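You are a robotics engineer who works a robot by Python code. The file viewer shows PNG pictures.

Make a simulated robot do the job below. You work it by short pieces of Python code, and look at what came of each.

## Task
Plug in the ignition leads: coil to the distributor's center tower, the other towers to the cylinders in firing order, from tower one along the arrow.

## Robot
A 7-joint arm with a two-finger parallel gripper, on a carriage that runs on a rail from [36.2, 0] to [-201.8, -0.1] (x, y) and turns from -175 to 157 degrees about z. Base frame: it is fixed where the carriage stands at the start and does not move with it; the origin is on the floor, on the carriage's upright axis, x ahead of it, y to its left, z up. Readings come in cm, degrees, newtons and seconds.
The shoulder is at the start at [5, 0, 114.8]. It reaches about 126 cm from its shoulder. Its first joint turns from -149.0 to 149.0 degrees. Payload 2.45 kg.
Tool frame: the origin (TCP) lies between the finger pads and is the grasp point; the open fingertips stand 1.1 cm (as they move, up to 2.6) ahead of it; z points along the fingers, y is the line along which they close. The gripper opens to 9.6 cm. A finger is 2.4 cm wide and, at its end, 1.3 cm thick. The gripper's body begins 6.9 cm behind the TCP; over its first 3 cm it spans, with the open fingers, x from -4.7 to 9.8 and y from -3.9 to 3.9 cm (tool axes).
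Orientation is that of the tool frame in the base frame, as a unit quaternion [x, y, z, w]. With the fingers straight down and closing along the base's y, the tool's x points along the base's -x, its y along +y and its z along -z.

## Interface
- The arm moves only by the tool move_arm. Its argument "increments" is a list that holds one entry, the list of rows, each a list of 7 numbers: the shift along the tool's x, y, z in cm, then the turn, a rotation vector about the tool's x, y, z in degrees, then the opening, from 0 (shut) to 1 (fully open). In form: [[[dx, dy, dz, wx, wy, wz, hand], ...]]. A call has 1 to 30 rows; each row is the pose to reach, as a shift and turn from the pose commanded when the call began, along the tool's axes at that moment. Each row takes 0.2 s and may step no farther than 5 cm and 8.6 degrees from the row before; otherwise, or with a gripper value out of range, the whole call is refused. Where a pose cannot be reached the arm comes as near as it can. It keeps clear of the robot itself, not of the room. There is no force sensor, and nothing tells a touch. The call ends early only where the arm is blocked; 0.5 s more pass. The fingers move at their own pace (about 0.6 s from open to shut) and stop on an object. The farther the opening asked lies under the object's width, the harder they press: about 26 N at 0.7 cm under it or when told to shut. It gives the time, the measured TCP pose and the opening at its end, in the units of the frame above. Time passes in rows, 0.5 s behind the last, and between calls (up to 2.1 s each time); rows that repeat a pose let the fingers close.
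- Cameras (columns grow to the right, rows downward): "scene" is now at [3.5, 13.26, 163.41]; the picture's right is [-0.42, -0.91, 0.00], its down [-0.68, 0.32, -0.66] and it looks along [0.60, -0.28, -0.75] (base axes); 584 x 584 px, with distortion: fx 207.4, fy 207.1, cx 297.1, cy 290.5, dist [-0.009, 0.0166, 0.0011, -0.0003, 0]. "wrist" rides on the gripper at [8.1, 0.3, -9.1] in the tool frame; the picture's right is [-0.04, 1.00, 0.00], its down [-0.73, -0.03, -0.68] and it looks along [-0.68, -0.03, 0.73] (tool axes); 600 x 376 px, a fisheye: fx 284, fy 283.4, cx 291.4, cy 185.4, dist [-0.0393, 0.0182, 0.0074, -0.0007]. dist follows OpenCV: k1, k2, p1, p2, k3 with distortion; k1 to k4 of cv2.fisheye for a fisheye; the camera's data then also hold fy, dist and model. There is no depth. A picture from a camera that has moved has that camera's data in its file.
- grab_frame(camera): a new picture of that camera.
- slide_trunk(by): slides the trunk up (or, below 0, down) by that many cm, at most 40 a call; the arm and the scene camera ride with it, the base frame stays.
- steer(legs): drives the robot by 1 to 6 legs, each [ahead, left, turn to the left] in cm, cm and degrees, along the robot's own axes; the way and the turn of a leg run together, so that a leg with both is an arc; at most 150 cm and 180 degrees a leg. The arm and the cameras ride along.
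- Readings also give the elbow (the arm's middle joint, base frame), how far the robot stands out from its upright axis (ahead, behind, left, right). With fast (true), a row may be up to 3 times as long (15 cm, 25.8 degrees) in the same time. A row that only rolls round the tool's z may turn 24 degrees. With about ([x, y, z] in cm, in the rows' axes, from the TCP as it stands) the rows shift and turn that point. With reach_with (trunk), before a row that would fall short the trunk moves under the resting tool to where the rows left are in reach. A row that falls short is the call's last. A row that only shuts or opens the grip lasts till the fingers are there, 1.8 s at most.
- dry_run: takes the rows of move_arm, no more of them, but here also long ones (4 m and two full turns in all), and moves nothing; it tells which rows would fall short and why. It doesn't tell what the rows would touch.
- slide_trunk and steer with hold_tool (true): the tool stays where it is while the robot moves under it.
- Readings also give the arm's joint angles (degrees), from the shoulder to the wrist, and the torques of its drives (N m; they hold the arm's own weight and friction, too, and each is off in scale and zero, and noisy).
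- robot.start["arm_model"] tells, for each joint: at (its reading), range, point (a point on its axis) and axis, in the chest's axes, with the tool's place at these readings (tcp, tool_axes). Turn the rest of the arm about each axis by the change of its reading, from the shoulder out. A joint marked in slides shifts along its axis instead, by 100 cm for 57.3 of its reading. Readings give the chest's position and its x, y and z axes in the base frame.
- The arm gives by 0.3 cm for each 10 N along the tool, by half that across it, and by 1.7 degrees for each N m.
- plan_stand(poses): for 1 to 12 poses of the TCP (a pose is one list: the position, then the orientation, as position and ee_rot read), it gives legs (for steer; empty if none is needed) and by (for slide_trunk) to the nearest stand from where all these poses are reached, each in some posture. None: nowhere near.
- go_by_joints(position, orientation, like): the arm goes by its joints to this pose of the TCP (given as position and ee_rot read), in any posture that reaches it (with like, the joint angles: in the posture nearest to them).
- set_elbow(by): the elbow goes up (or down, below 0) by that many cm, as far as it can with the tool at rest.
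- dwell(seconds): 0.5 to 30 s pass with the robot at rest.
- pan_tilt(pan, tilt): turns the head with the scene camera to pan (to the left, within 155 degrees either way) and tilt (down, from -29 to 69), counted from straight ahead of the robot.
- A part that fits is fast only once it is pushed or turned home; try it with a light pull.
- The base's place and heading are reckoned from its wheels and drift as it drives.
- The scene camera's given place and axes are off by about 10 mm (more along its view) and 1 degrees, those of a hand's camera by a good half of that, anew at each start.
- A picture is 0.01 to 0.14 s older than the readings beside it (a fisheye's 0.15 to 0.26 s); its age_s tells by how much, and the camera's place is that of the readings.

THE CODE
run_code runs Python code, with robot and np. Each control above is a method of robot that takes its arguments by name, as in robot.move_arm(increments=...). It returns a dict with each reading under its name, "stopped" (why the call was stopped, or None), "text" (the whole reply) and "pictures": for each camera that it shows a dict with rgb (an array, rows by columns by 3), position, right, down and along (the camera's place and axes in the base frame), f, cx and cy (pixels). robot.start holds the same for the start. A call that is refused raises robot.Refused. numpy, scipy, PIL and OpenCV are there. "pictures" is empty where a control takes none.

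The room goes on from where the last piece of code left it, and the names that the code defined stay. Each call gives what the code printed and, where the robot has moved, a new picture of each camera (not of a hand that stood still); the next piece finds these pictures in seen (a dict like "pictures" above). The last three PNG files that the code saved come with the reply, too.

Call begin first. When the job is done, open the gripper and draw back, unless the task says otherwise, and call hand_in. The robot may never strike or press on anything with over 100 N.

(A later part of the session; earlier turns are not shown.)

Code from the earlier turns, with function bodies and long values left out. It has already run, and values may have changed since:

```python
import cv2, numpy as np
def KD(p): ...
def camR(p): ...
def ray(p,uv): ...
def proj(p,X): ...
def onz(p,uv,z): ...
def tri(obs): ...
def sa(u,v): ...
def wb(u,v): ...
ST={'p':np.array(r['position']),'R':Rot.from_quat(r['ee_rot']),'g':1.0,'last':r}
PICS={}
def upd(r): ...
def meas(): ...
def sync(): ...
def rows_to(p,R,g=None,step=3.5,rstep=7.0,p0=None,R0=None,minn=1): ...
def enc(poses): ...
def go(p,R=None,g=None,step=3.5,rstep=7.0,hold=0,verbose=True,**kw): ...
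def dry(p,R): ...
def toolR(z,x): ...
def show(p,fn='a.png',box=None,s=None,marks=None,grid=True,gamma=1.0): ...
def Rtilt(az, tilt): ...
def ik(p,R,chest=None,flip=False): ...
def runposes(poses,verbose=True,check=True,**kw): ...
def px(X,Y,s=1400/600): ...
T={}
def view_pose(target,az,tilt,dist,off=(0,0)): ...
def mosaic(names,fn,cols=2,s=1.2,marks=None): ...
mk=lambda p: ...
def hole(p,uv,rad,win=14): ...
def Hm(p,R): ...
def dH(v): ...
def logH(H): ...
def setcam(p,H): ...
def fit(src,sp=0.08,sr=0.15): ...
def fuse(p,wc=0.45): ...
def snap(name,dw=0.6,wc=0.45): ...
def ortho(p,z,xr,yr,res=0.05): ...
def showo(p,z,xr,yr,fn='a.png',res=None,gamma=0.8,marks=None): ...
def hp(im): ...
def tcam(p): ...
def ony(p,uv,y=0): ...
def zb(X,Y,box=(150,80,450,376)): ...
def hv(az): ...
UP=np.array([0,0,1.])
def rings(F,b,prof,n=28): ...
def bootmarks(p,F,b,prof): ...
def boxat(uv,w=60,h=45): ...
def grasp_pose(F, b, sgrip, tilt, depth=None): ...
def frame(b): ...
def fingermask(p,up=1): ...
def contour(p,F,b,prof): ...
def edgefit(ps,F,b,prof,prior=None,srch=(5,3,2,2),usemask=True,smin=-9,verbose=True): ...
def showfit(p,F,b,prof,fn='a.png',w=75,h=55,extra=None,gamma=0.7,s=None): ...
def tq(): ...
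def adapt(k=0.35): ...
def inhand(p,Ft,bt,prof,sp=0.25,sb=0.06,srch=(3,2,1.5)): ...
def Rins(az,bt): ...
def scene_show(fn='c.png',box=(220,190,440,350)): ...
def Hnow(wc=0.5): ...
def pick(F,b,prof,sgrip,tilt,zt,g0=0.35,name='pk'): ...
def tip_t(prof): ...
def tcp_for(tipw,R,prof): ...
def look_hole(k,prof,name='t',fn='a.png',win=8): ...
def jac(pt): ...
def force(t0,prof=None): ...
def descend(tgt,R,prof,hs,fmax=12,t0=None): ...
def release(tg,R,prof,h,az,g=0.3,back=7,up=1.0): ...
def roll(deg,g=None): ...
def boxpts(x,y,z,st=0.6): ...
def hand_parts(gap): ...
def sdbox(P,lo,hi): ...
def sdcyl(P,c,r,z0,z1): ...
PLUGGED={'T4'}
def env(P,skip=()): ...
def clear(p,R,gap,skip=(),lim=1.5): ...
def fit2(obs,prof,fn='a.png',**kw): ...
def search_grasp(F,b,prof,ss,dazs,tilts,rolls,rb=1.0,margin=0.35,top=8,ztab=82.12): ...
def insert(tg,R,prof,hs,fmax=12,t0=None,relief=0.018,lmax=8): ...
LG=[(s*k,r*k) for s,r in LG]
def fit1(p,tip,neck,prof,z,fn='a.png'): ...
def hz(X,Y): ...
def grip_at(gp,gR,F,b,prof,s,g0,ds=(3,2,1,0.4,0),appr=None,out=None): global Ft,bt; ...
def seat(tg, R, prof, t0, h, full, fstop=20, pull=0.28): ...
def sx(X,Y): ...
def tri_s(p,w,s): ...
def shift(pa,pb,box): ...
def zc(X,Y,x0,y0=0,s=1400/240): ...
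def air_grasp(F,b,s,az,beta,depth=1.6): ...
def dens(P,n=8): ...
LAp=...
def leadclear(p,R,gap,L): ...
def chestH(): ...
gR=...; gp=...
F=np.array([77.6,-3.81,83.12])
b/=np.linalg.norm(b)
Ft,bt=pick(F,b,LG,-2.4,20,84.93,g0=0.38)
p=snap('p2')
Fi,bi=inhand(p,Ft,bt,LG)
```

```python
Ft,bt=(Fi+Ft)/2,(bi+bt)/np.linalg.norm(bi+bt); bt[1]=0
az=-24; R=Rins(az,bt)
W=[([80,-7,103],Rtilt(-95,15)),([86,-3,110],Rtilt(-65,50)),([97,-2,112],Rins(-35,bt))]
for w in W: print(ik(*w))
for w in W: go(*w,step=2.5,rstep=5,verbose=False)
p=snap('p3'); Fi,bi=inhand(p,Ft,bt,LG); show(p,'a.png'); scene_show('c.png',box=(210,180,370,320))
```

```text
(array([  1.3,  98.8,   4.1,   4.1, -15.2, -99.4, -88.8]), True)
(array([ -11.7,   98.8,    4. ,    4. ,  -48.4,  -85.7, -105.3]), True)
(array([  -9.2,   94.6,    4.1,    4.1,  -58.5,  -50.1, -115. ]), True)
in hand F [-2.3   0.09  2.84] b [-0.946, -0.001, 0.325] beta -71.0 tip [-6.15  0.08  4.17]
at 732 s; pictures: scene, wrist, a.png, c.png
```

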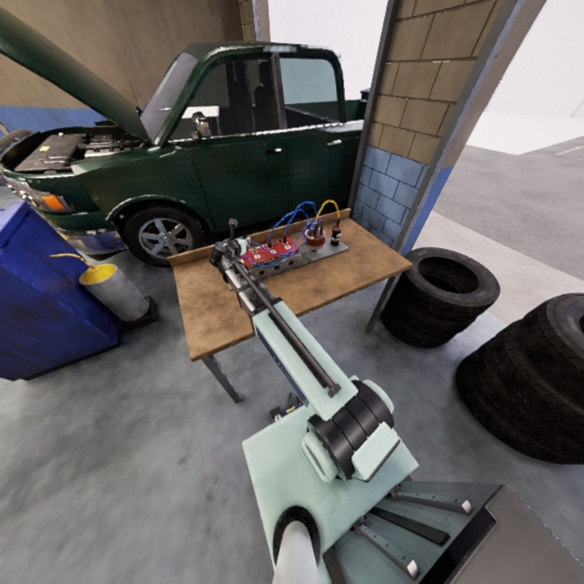

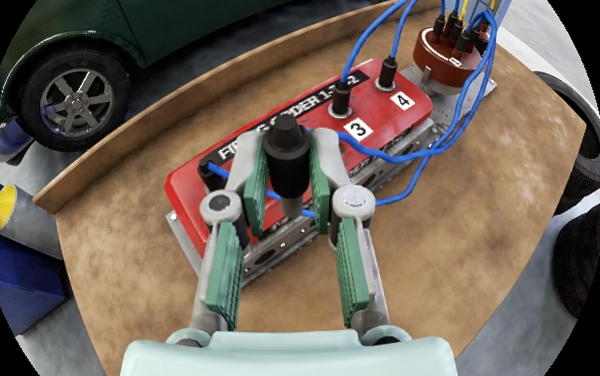

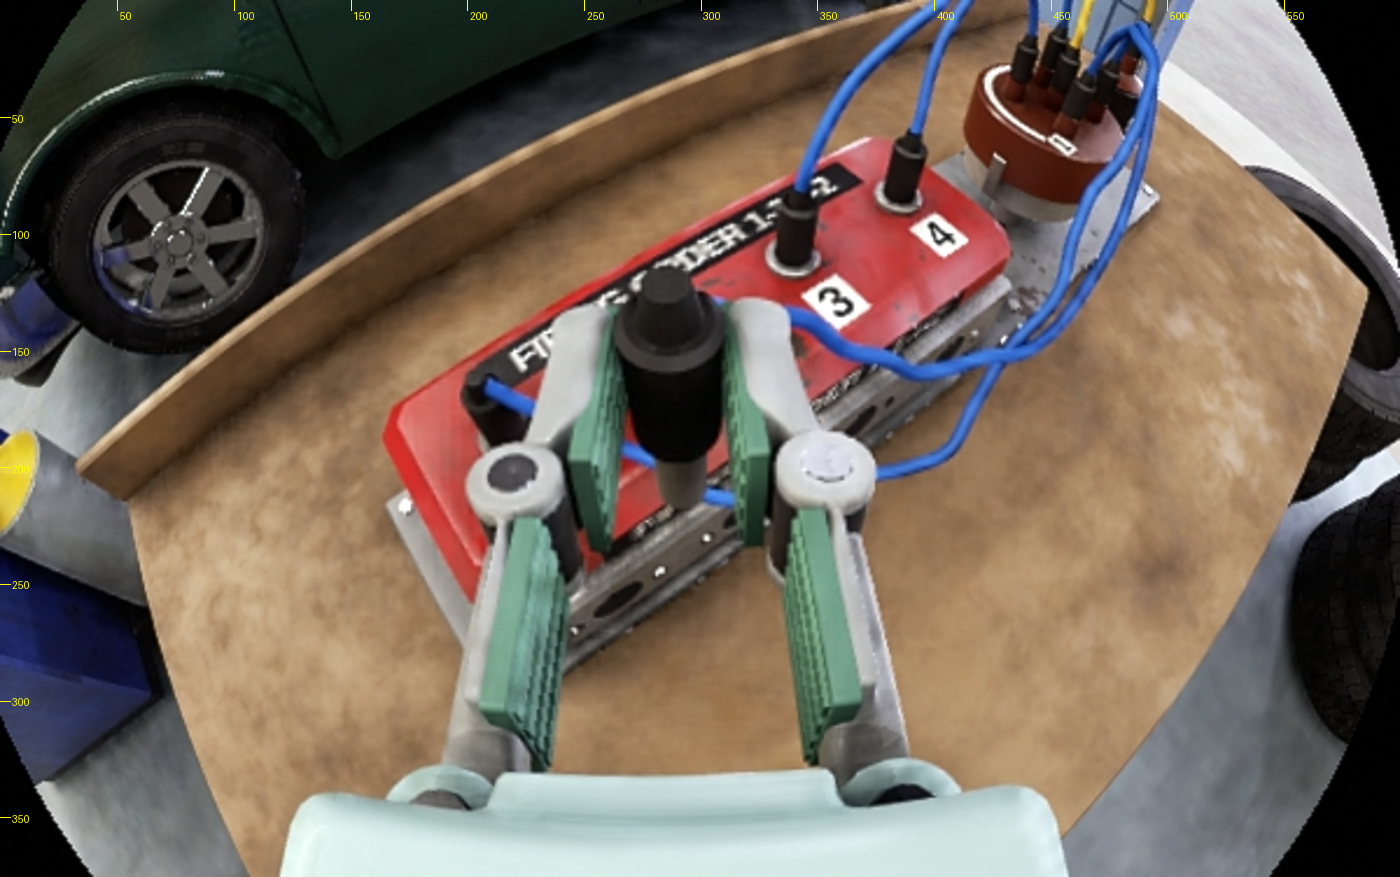

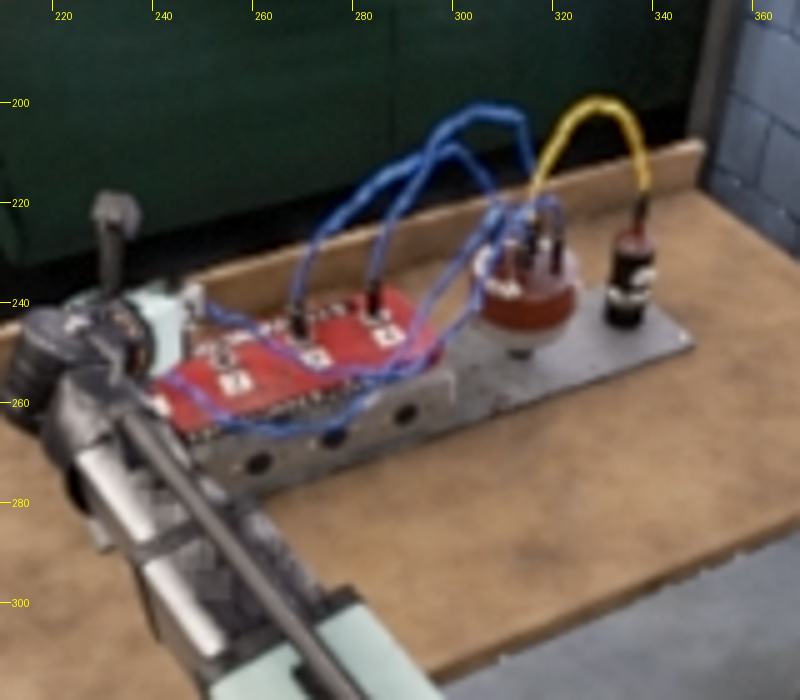

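```python
tg=T['C2']+np.array([-0.12,0,0])
go(tcp_for(tg+UP*7+np.array([-1,2,0]),R,LG),R,step=2,rstep=4,verbose=False)
go(tcp_for(tg+UP*3.5,R,LG),R,step=1.2)
p=look_hole('C2',LG,'c2a',win=12); Fi,bi=inhand(p,Ft,bt,LG); show(p,'b.png')
```

```text
t 734.8 pos [107.85  -8.22 105.97] err [ 0.25 -0.1  -0.13] rerr [0.33 0.26 0.15] gap 2.06 J [0.1, 89.0, 6.4, 6.4, -48.0, -30.4, -127.2]
   C2 [295.4  225.23] offset [-0.01 -0.13  0.  ] r 0.51
tip - socket [-0.01 -0.02  3.43]
in hand F [-2.28  0.09  2.81] b [-0.942, -0.003, 0.335] beta -70.4 tip [-6.11  0.08  4.17]
at 735 s; pictures: scene, wrist, a.png, b.png
```

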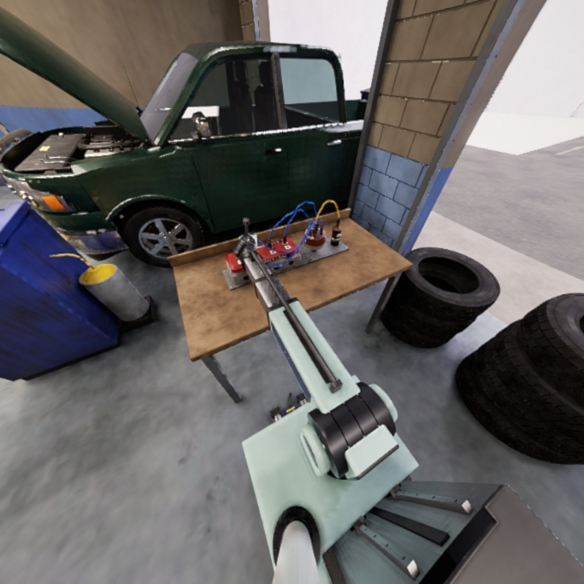

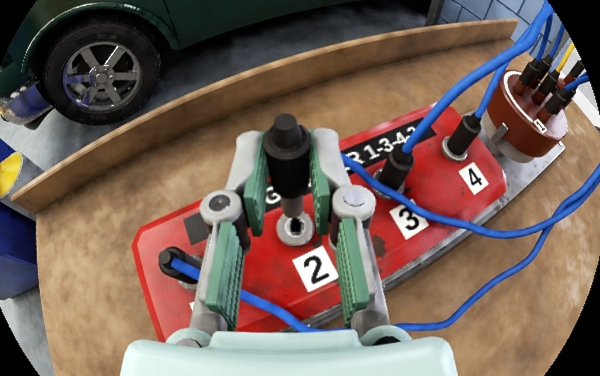

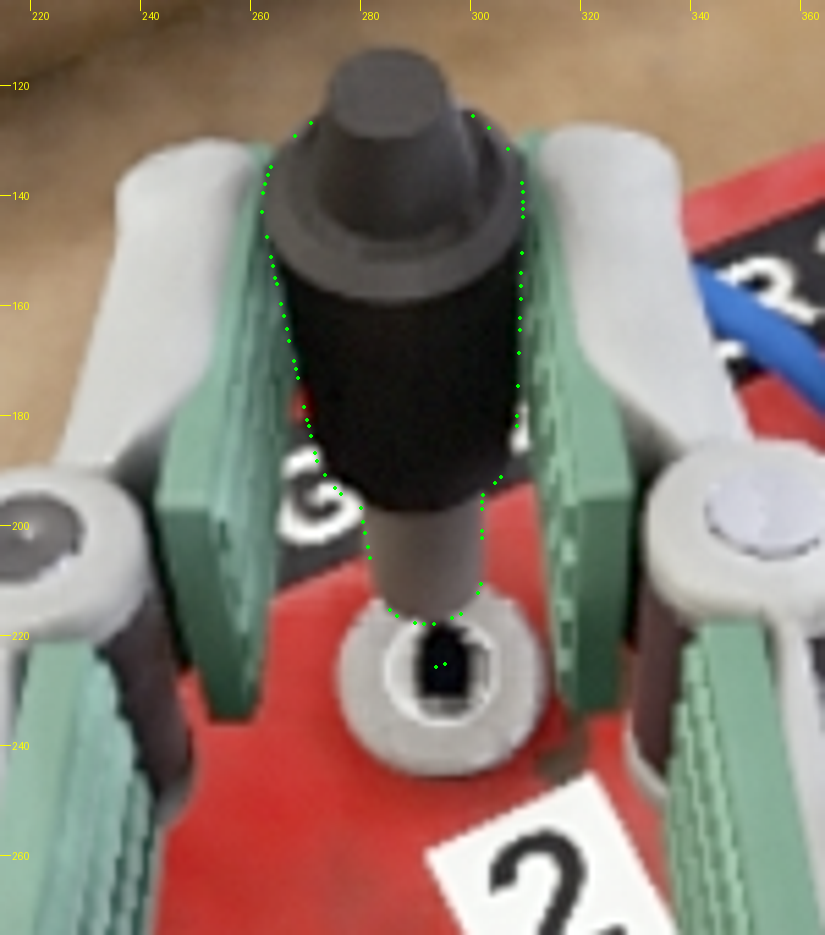

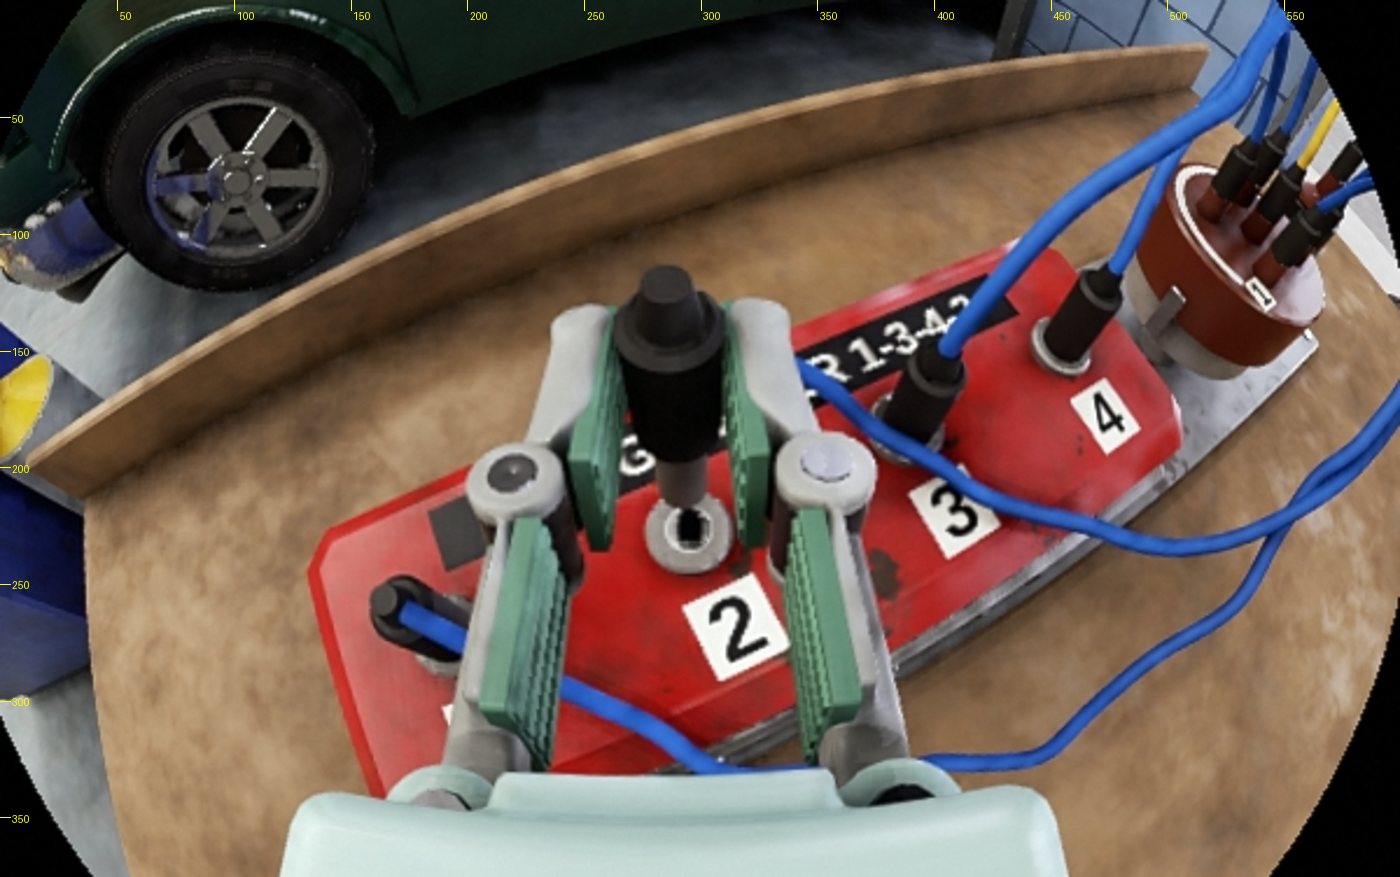

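```python
Ft,bt=(Fi+Ft)/2,(bi+bt)/np.linalg.norm(bi+bt); bt[1]=0; bt/=np.linalg.norm(bt); R=Rins(az,bt)
hc=onz(p,(294.9,226.9),95.5); tw=p['H'][:3,:3]@tip_t(LG)+p['H'][:3,3]; cw=p['cp']+p['cR'].apply(tip_t(LG))
print(hc,tw,cw)
tg=np.r_[cw[:2]+(hc-tw)[:2],95.5]; print(tg)
tg,t0,h,f=insert(tg,R,LG,[2.0,1.0,.5,.2,0,-.25,-.5,-.8,-1.1],fmax=7)
p=snap('c2b'); show(p,'a.png',box=(215,105,365,275),gamma=0.7,s=5.5)
```

```text
[109.17  -8.95  95.5 ] [109.29  -8.93  98.89] [109.18  -8.92  98.96]
[109.07  -8.93  95.5 ]
h  2.00 tip [ 0.05 -0.12  1.75] F [0. 0. 0.] rerr [0.2 0.1 0. ]
h  1.00 tip [ 0.15 -0.08  0.91] F [0.3 0.  0.3] rerr [0.2 0.2 0.3]
h  0.50 tip [ 0.09 -0.06  0.3 ] F [ 0.7  0.3 -0. ] rerr [0.2 0.1 0.2]
h  0.20 tip [0.11 0.03 0.08] F [0.8 0.1 0.1] rerr [0.3 0.3 0.2]
h  0.00 tip [ 0.05  0.02 -0.11] F [ 0.8 -0.6  0.1] rerr [0.2 0.3 0.3]
h -0.25 tip [ 0.14 -0.05 -0.32] F [ 1.6 -0.9  1.2] rerr [0.  0.1 0.1]
h -0.50 tip [ 0.07 -0.15 -0.7 ] F [ 1.5 -0.9  0.3] rerr [ 0.1  0.  -0. ]
h -0.80 tip [ 0.01 -0.01 -0.89] F [ 1.3 -1.3  0.4] rerr [0.2 0.3 0.1]
h -1.10 tip [ 0.19 -0.02 -1.18] F [-0.1  0.   0.8] rerr [0.2 0.2 0.3]
at 742 s; pictures: scene, wrist, a.png
```

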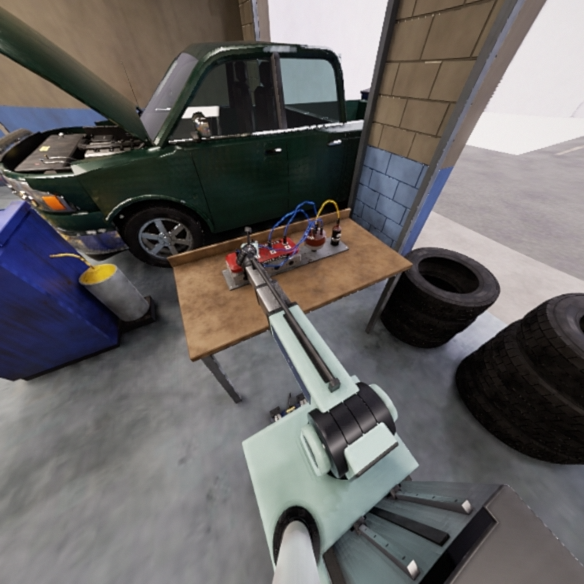

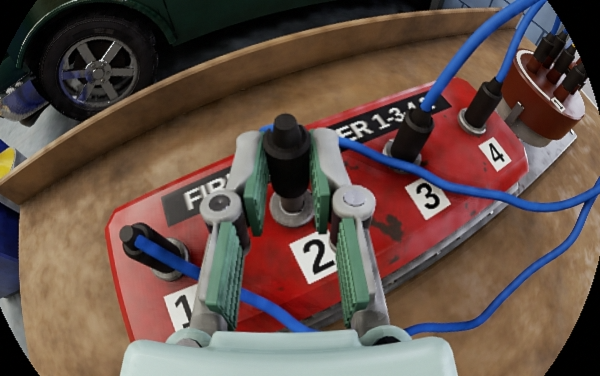

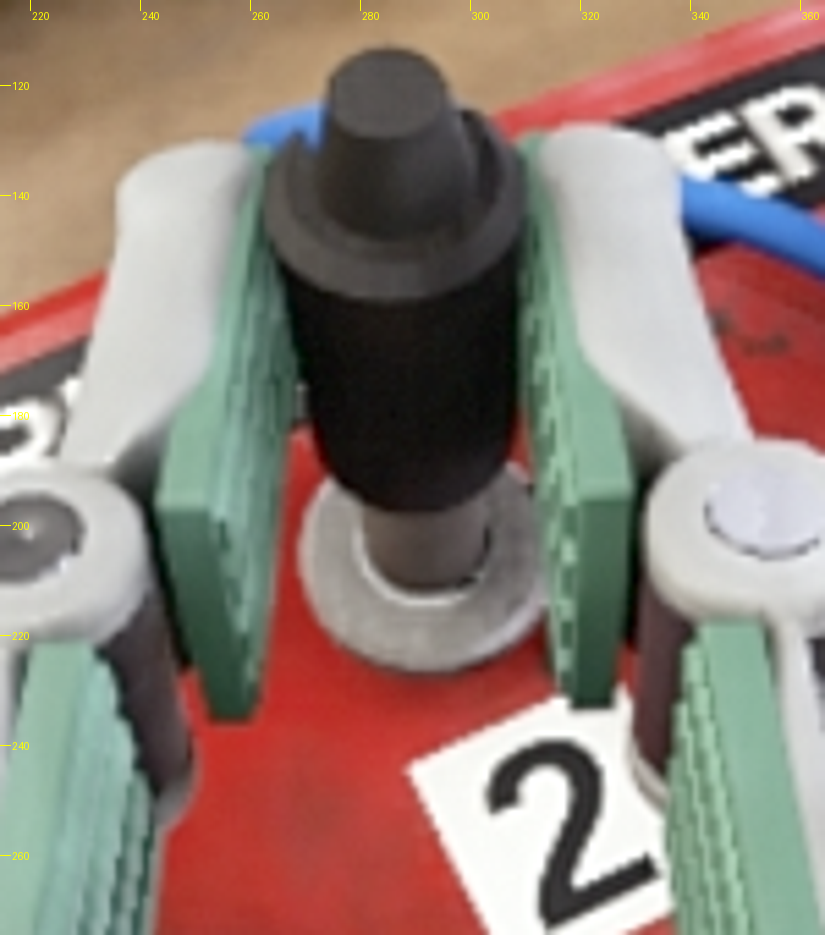

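```python
tg,t0,h,f=insert(tg,R,LG,[-1.5,-1.9,-2.3,-2.6,-2.9,-3.2,-3.5,-3.8,-4.1,-4.35,-4.6,-4.8,-5.0,-5.2,-5.4],fmax=22,t0=t0,relief=0.012)
print(tg,h,f)
p=snap('c2c'); show(p,'a.png',box=(215,105,365,275),gamma=0.7,s=5.5)
```

```text
h -1.50 tip [-0.07  0.12 -1.53] F [-0.3 -1.   2.2] rerr [-0.   0.3 -0. ]
h -1.90 tip [ 0.04  0.05 -1.85] F [ 1.3 -2.1  4.1] rerr [-0.2  0.   0.1]
h -2.30 tip [ 0.13 -0.06 -2.31] F [ 0.4 -0.7  4. ] rerr [-0.   0.2  0.1]
h -2.60 tip [ 0.12  0.   -2.33] F [ 0.8 -0.5  9. ] rerr [-0.1 -0.2  0.3]
h -2.90 tip [-0.04 -0.05 -2.4 ] F [ 1.1 -1.6 13.7] rerr [-0.2 -0.3  0.2]
h -3.20 tip [ 0.05  0.13 -2.8 ] F [ 0.7 -0.9 12. ] rerr [-0.2 -0.2  0.2]
h -3.50 tip [-0.   -0.02 -3.01] F [ 1.1 -0.4 12.3] rerr [-0.1 -0.3  0.3]
h -3.80 tip [-0.03  0.03 -3.36] F [ 1.2 -2.1 12.3] rerr [-0.3 -0.4  0. ]
h -4.10 tip [ 0.05  0.04 -3.68] F [ 1.1 -1.4 12. ] rerr [-0.1 -0.2  0.3]
h -4.35 tip [ 0.05 -0.02 -3.94] F [ 1.2 -0.4 11.3] rerr [-0.1 -0.2  0.3]
h -4.60 tip [-0.03  0.07 -4.1 ] F [ 3.3 -1.  13.8] rerr [-0.1 -0.3  0.3]
h -4.80 tip [-0.05  0.08 -4.1 ] F [ 2.2 -0.6 18.8] rerr [-0.2 -0.6  0.3]
h -5.00 tip [-0.05  0.07 -4.1 ] F [ 2.8 -1.9 23.3] rerr [-0.3 -0.9  0.4]
[109.3   -9.11  95.5 ] -5.0 [ 2.81 -1.85 23.28]
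at 750 s; pictures: scene, wrist, a.png
```

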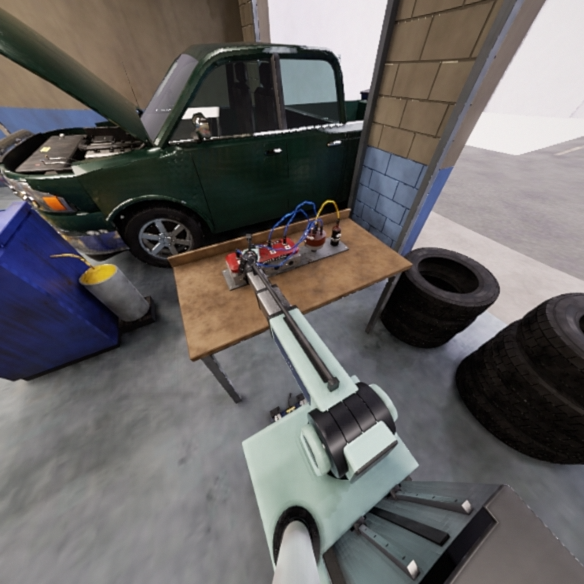

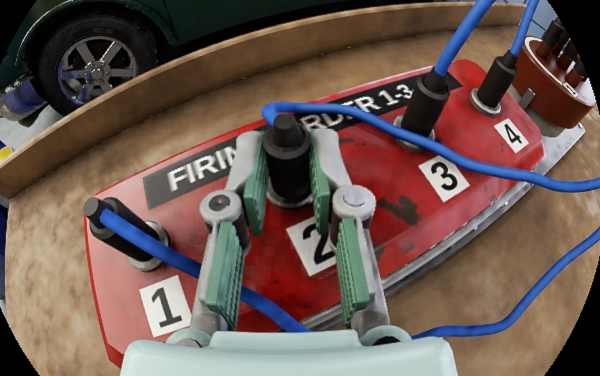

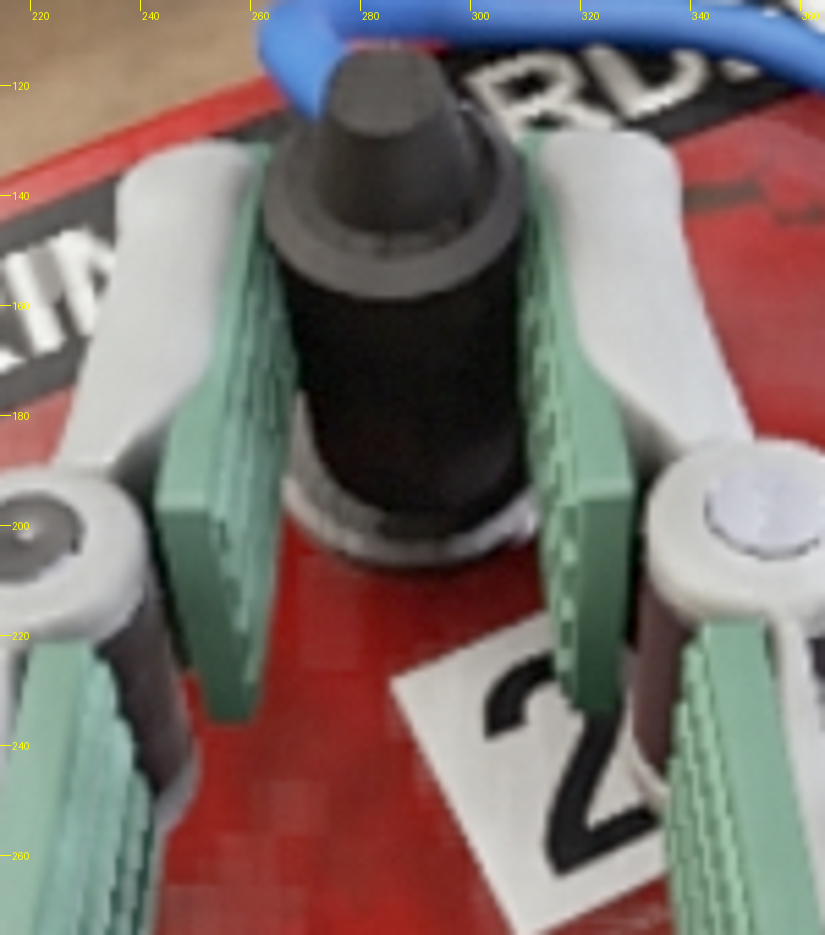

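```python
insert(tg,R,LG,[-4.4,-4.0,-3.8,-3.65],fmax=32,t0=t0,relief=0)
insert(tg,R,LG,[-4.3,-4.7,-4.95],fmax=25,t0=t0,relief=0)
go(tcp_for(tg+UP*-4.1,R,LG),R,verbose=False,hold=1)
go(ST['p'],g=0.36,hold=3,verbose=False)
go(ST['p']-hv(az)*2+UP*2.5,step=1.0,verbose=False)
go(ST['p']-hv(az)*4+UP*5,step=2.0)
PLUGGED.add('C2')
p=snap('f0'); show(p,'a.png')
```

```text
h -4.40 tip [-0.12  0.1  -4.1 ] F [-0.1  0.8 12.1] rerr [-0.1 -0.5  0.2]
h -4.00 tip [-0.15  0.12 -4.09] F [-1.2  0.6  0.2] rerr [0.  0.1 0.2]
h -3.80 tip [-0.17  0.14 -4.09] F [-1.3  1.1 -3.3] rerr [0.3 0.4 0.2]
h -3.65 tip [-0.12  0.12 -4.06] F [-1.6  1.2 -7.3] rerr [0.4 0.7 0.1]
h -4.30 tip [-0.07  0.09 -4.06] F [-0.2  0.3  7.1] rerr [0.2 0.1 0. ]
h -4.70 tip [-0.02  0.04 -4.11] F [ 1.6 -0.1 15.2] rerr [-0.1 -0.5  0.2]
h -4.95 tip [-0.01  0.03 -4.12] F [ 2.   0.2 22.7] rerr [-0.2 -0.7  0.3]
t 758.4 pos [102.43  -6.   105.97] err [ 0.24 -0.14 -0.06] rerr [ 0.11 -0.12  0.27] gap 3.49 J [-2.0, 88.7, 4.8, 4.8, -51.6, -31.3, -123.3]
at 759 s; pictures: scene, wrist, a.png
```

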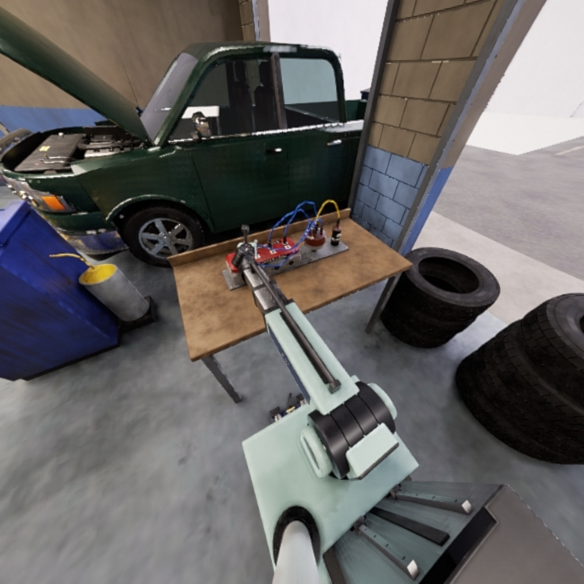

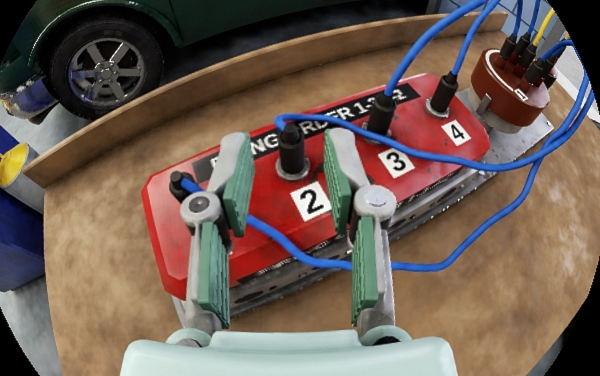

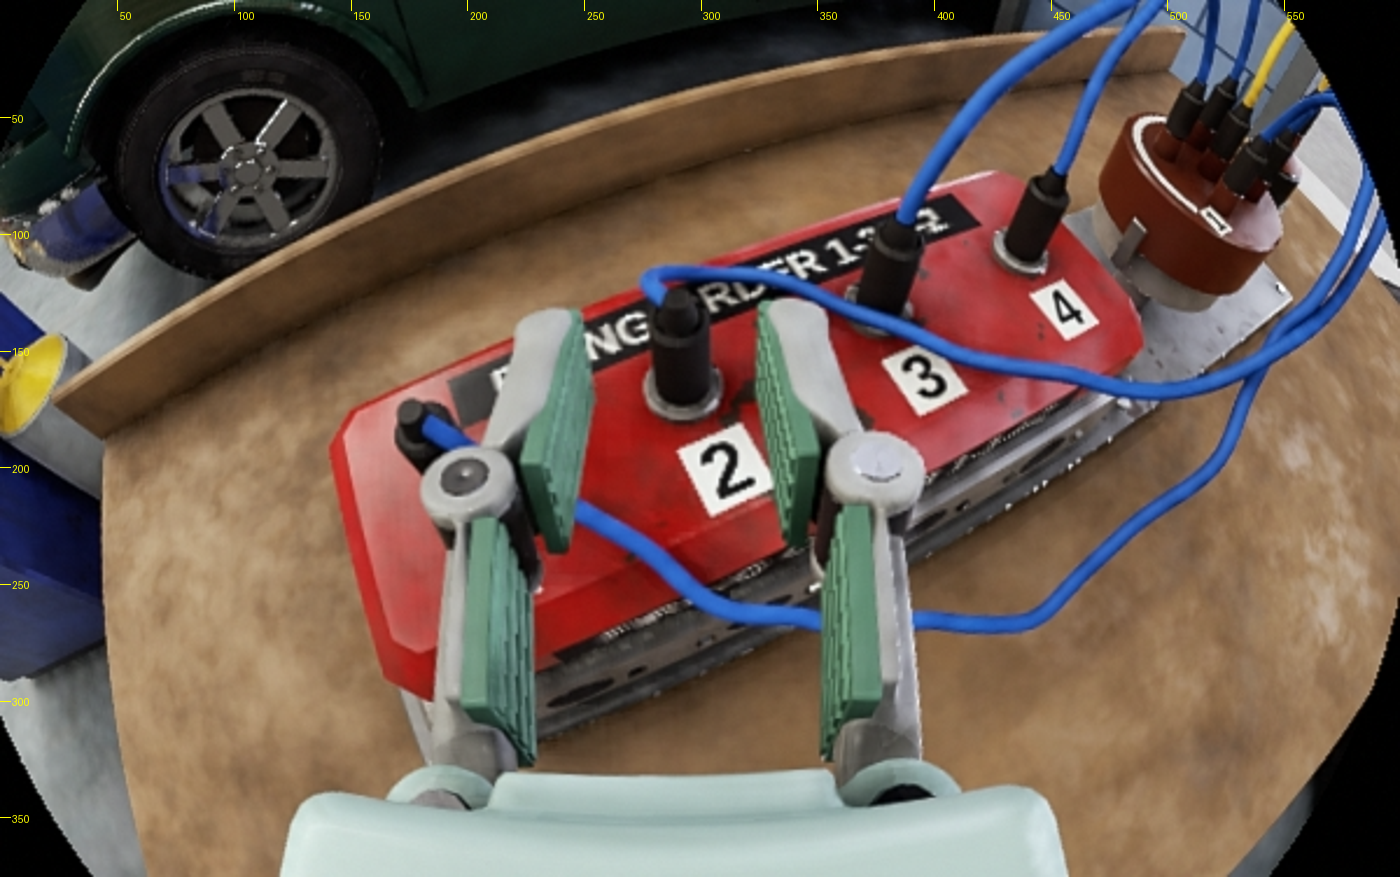

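```python
go([101,2,106],Rtilt(-24,75),g=0.9,step=2.5,verbose=False)
p=snap('f1'); show(p,'a.png',box=(230,20,500,170),gamma=0.75)
for k in('C1','C2','C3','C4'):
    t=T[k]+np.array([-0.1,0,0.05])
    edgefit([PICS['f0'],p] if k!='C1' else [p],t,-UP,[(0.0,1.0)]+LG[3:],prior=lambda f,b:np.r_[(f[:2]-t[:2])/0.12,b[:2]/0.03])
go([96,-8,118],Rtilt(-26,65),verbose=False)
go([97,-30,126],Rtilt(-42,62),verbose=False)
p=snap('f2'); show(p,'b.png')
go([102,-52,124],Rtilt(-52,50),verbose=False)
p=snap('f3'); show(p,'c.png')
```

```text
fit F [109.19  -0.03  95.47] b [0.003, -0.003, -1.0] medres px 0.27 n 70
fit F [109.29  -9.08  95.36] b [-0.007, 0.009, -1.0] medres px 0.24 n 131
fit F [109.18 -18.05  96.04] b [-0.0, -0.012, -1.0] medres px 0.59 n 127
fit F [109.27 -27.28  95.32] b [0.001, -0.001, -1.0] medres px 0.17 n 119
at 768 s; pictures: scene, wrist, a.png, b.png, c.png
```

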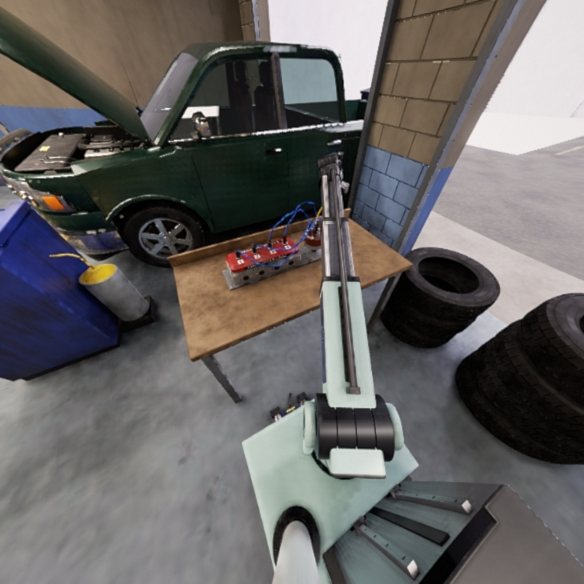

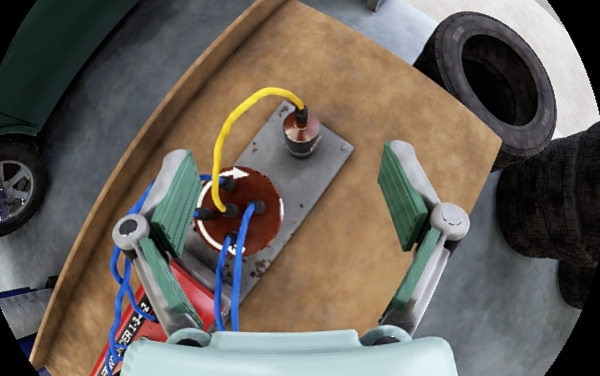

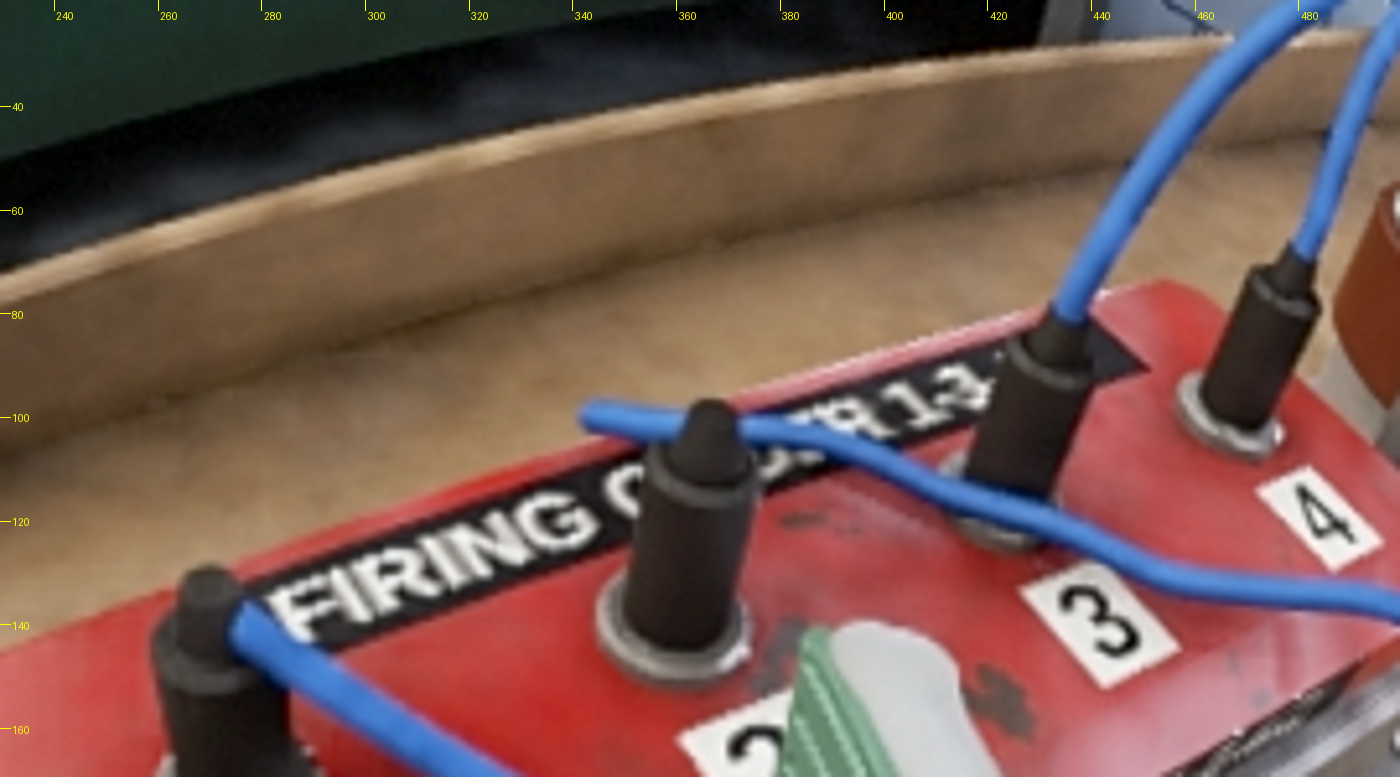

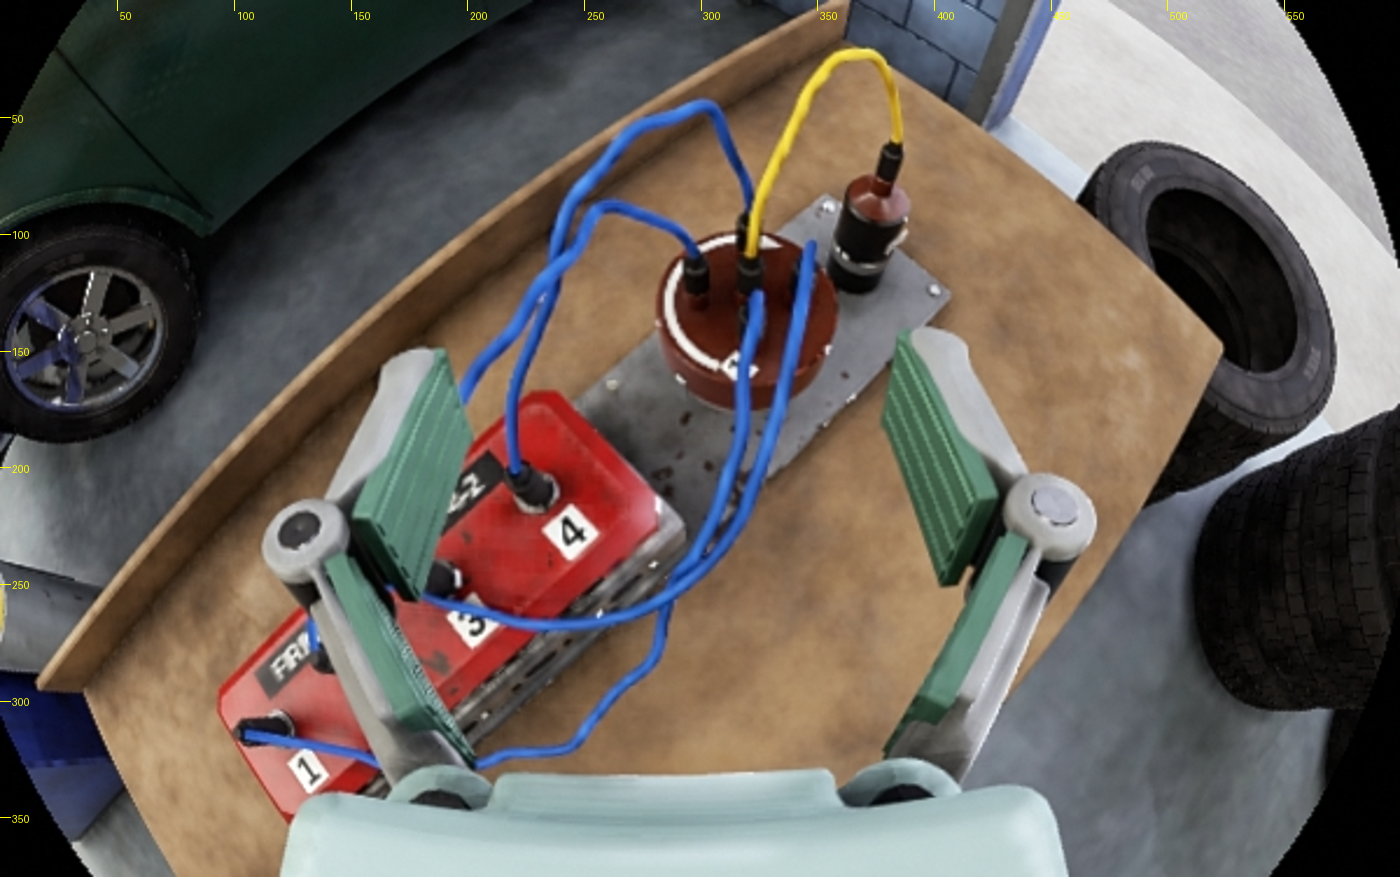

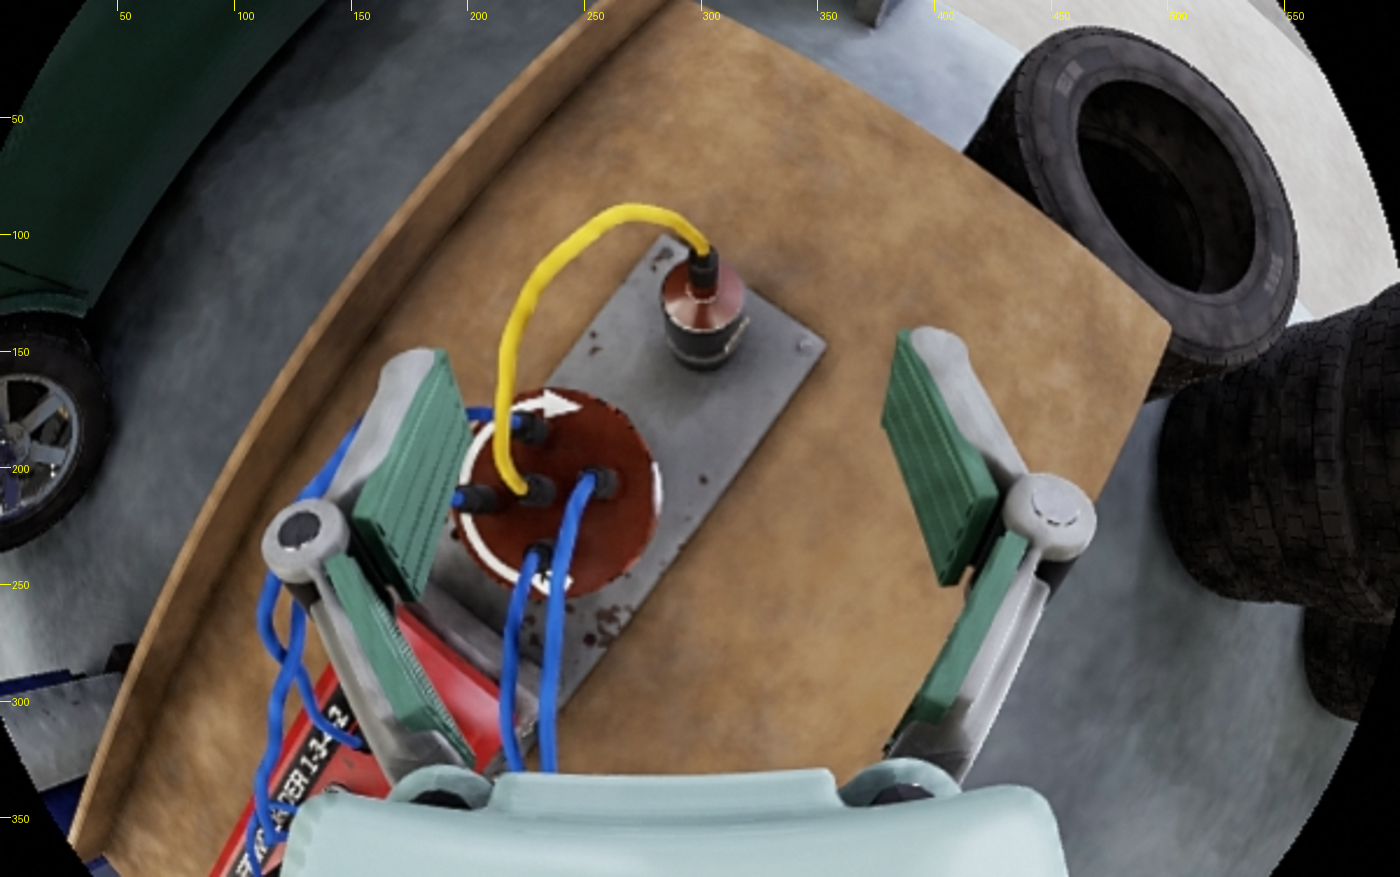

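```python
go([96,-25,122],Rtilt(-40,60),verbose=False)
go([101,-9,110],Rtilt(-45,72),verbose=False)
go([102.5,-11,104.5],Rtilt(-45,75),step=2,verbose=False)
p=snap('f4'); u=proj(p,T['C3']+UP*2); show(p,'a.png',box=boxat(u,70,55),gamma=0.7,s=7)
for k in('C3','C4'):
    t=T[k]+np.array([-0.1,-0.1,0.0])
    f_,b_=edgefit([p],t,-UP,[(-1.0,1.018)]+LG[4:],prior=lambda f,b:np.r_[(f[:2]-t[:2])/0.1,b[:2]/0.02])
    if k=='C3': showfit(p,np.array([109.2,-18.08,95.5]),-UP,LG[3:],'b.png',s=7,h=55)
show(p,'c.png')
```

```text
fit F [108.87 -17.76  95.67] b [-0.015, -0.002, -1.0] medres px 0.43 n 59
fit F [109.17 -27.09  95.38] b [0.001, 0.001, -1.0] medres px 0.24 n 60
at 774 s; pictures: scene, wrist, a.png, b.png, c.png
```

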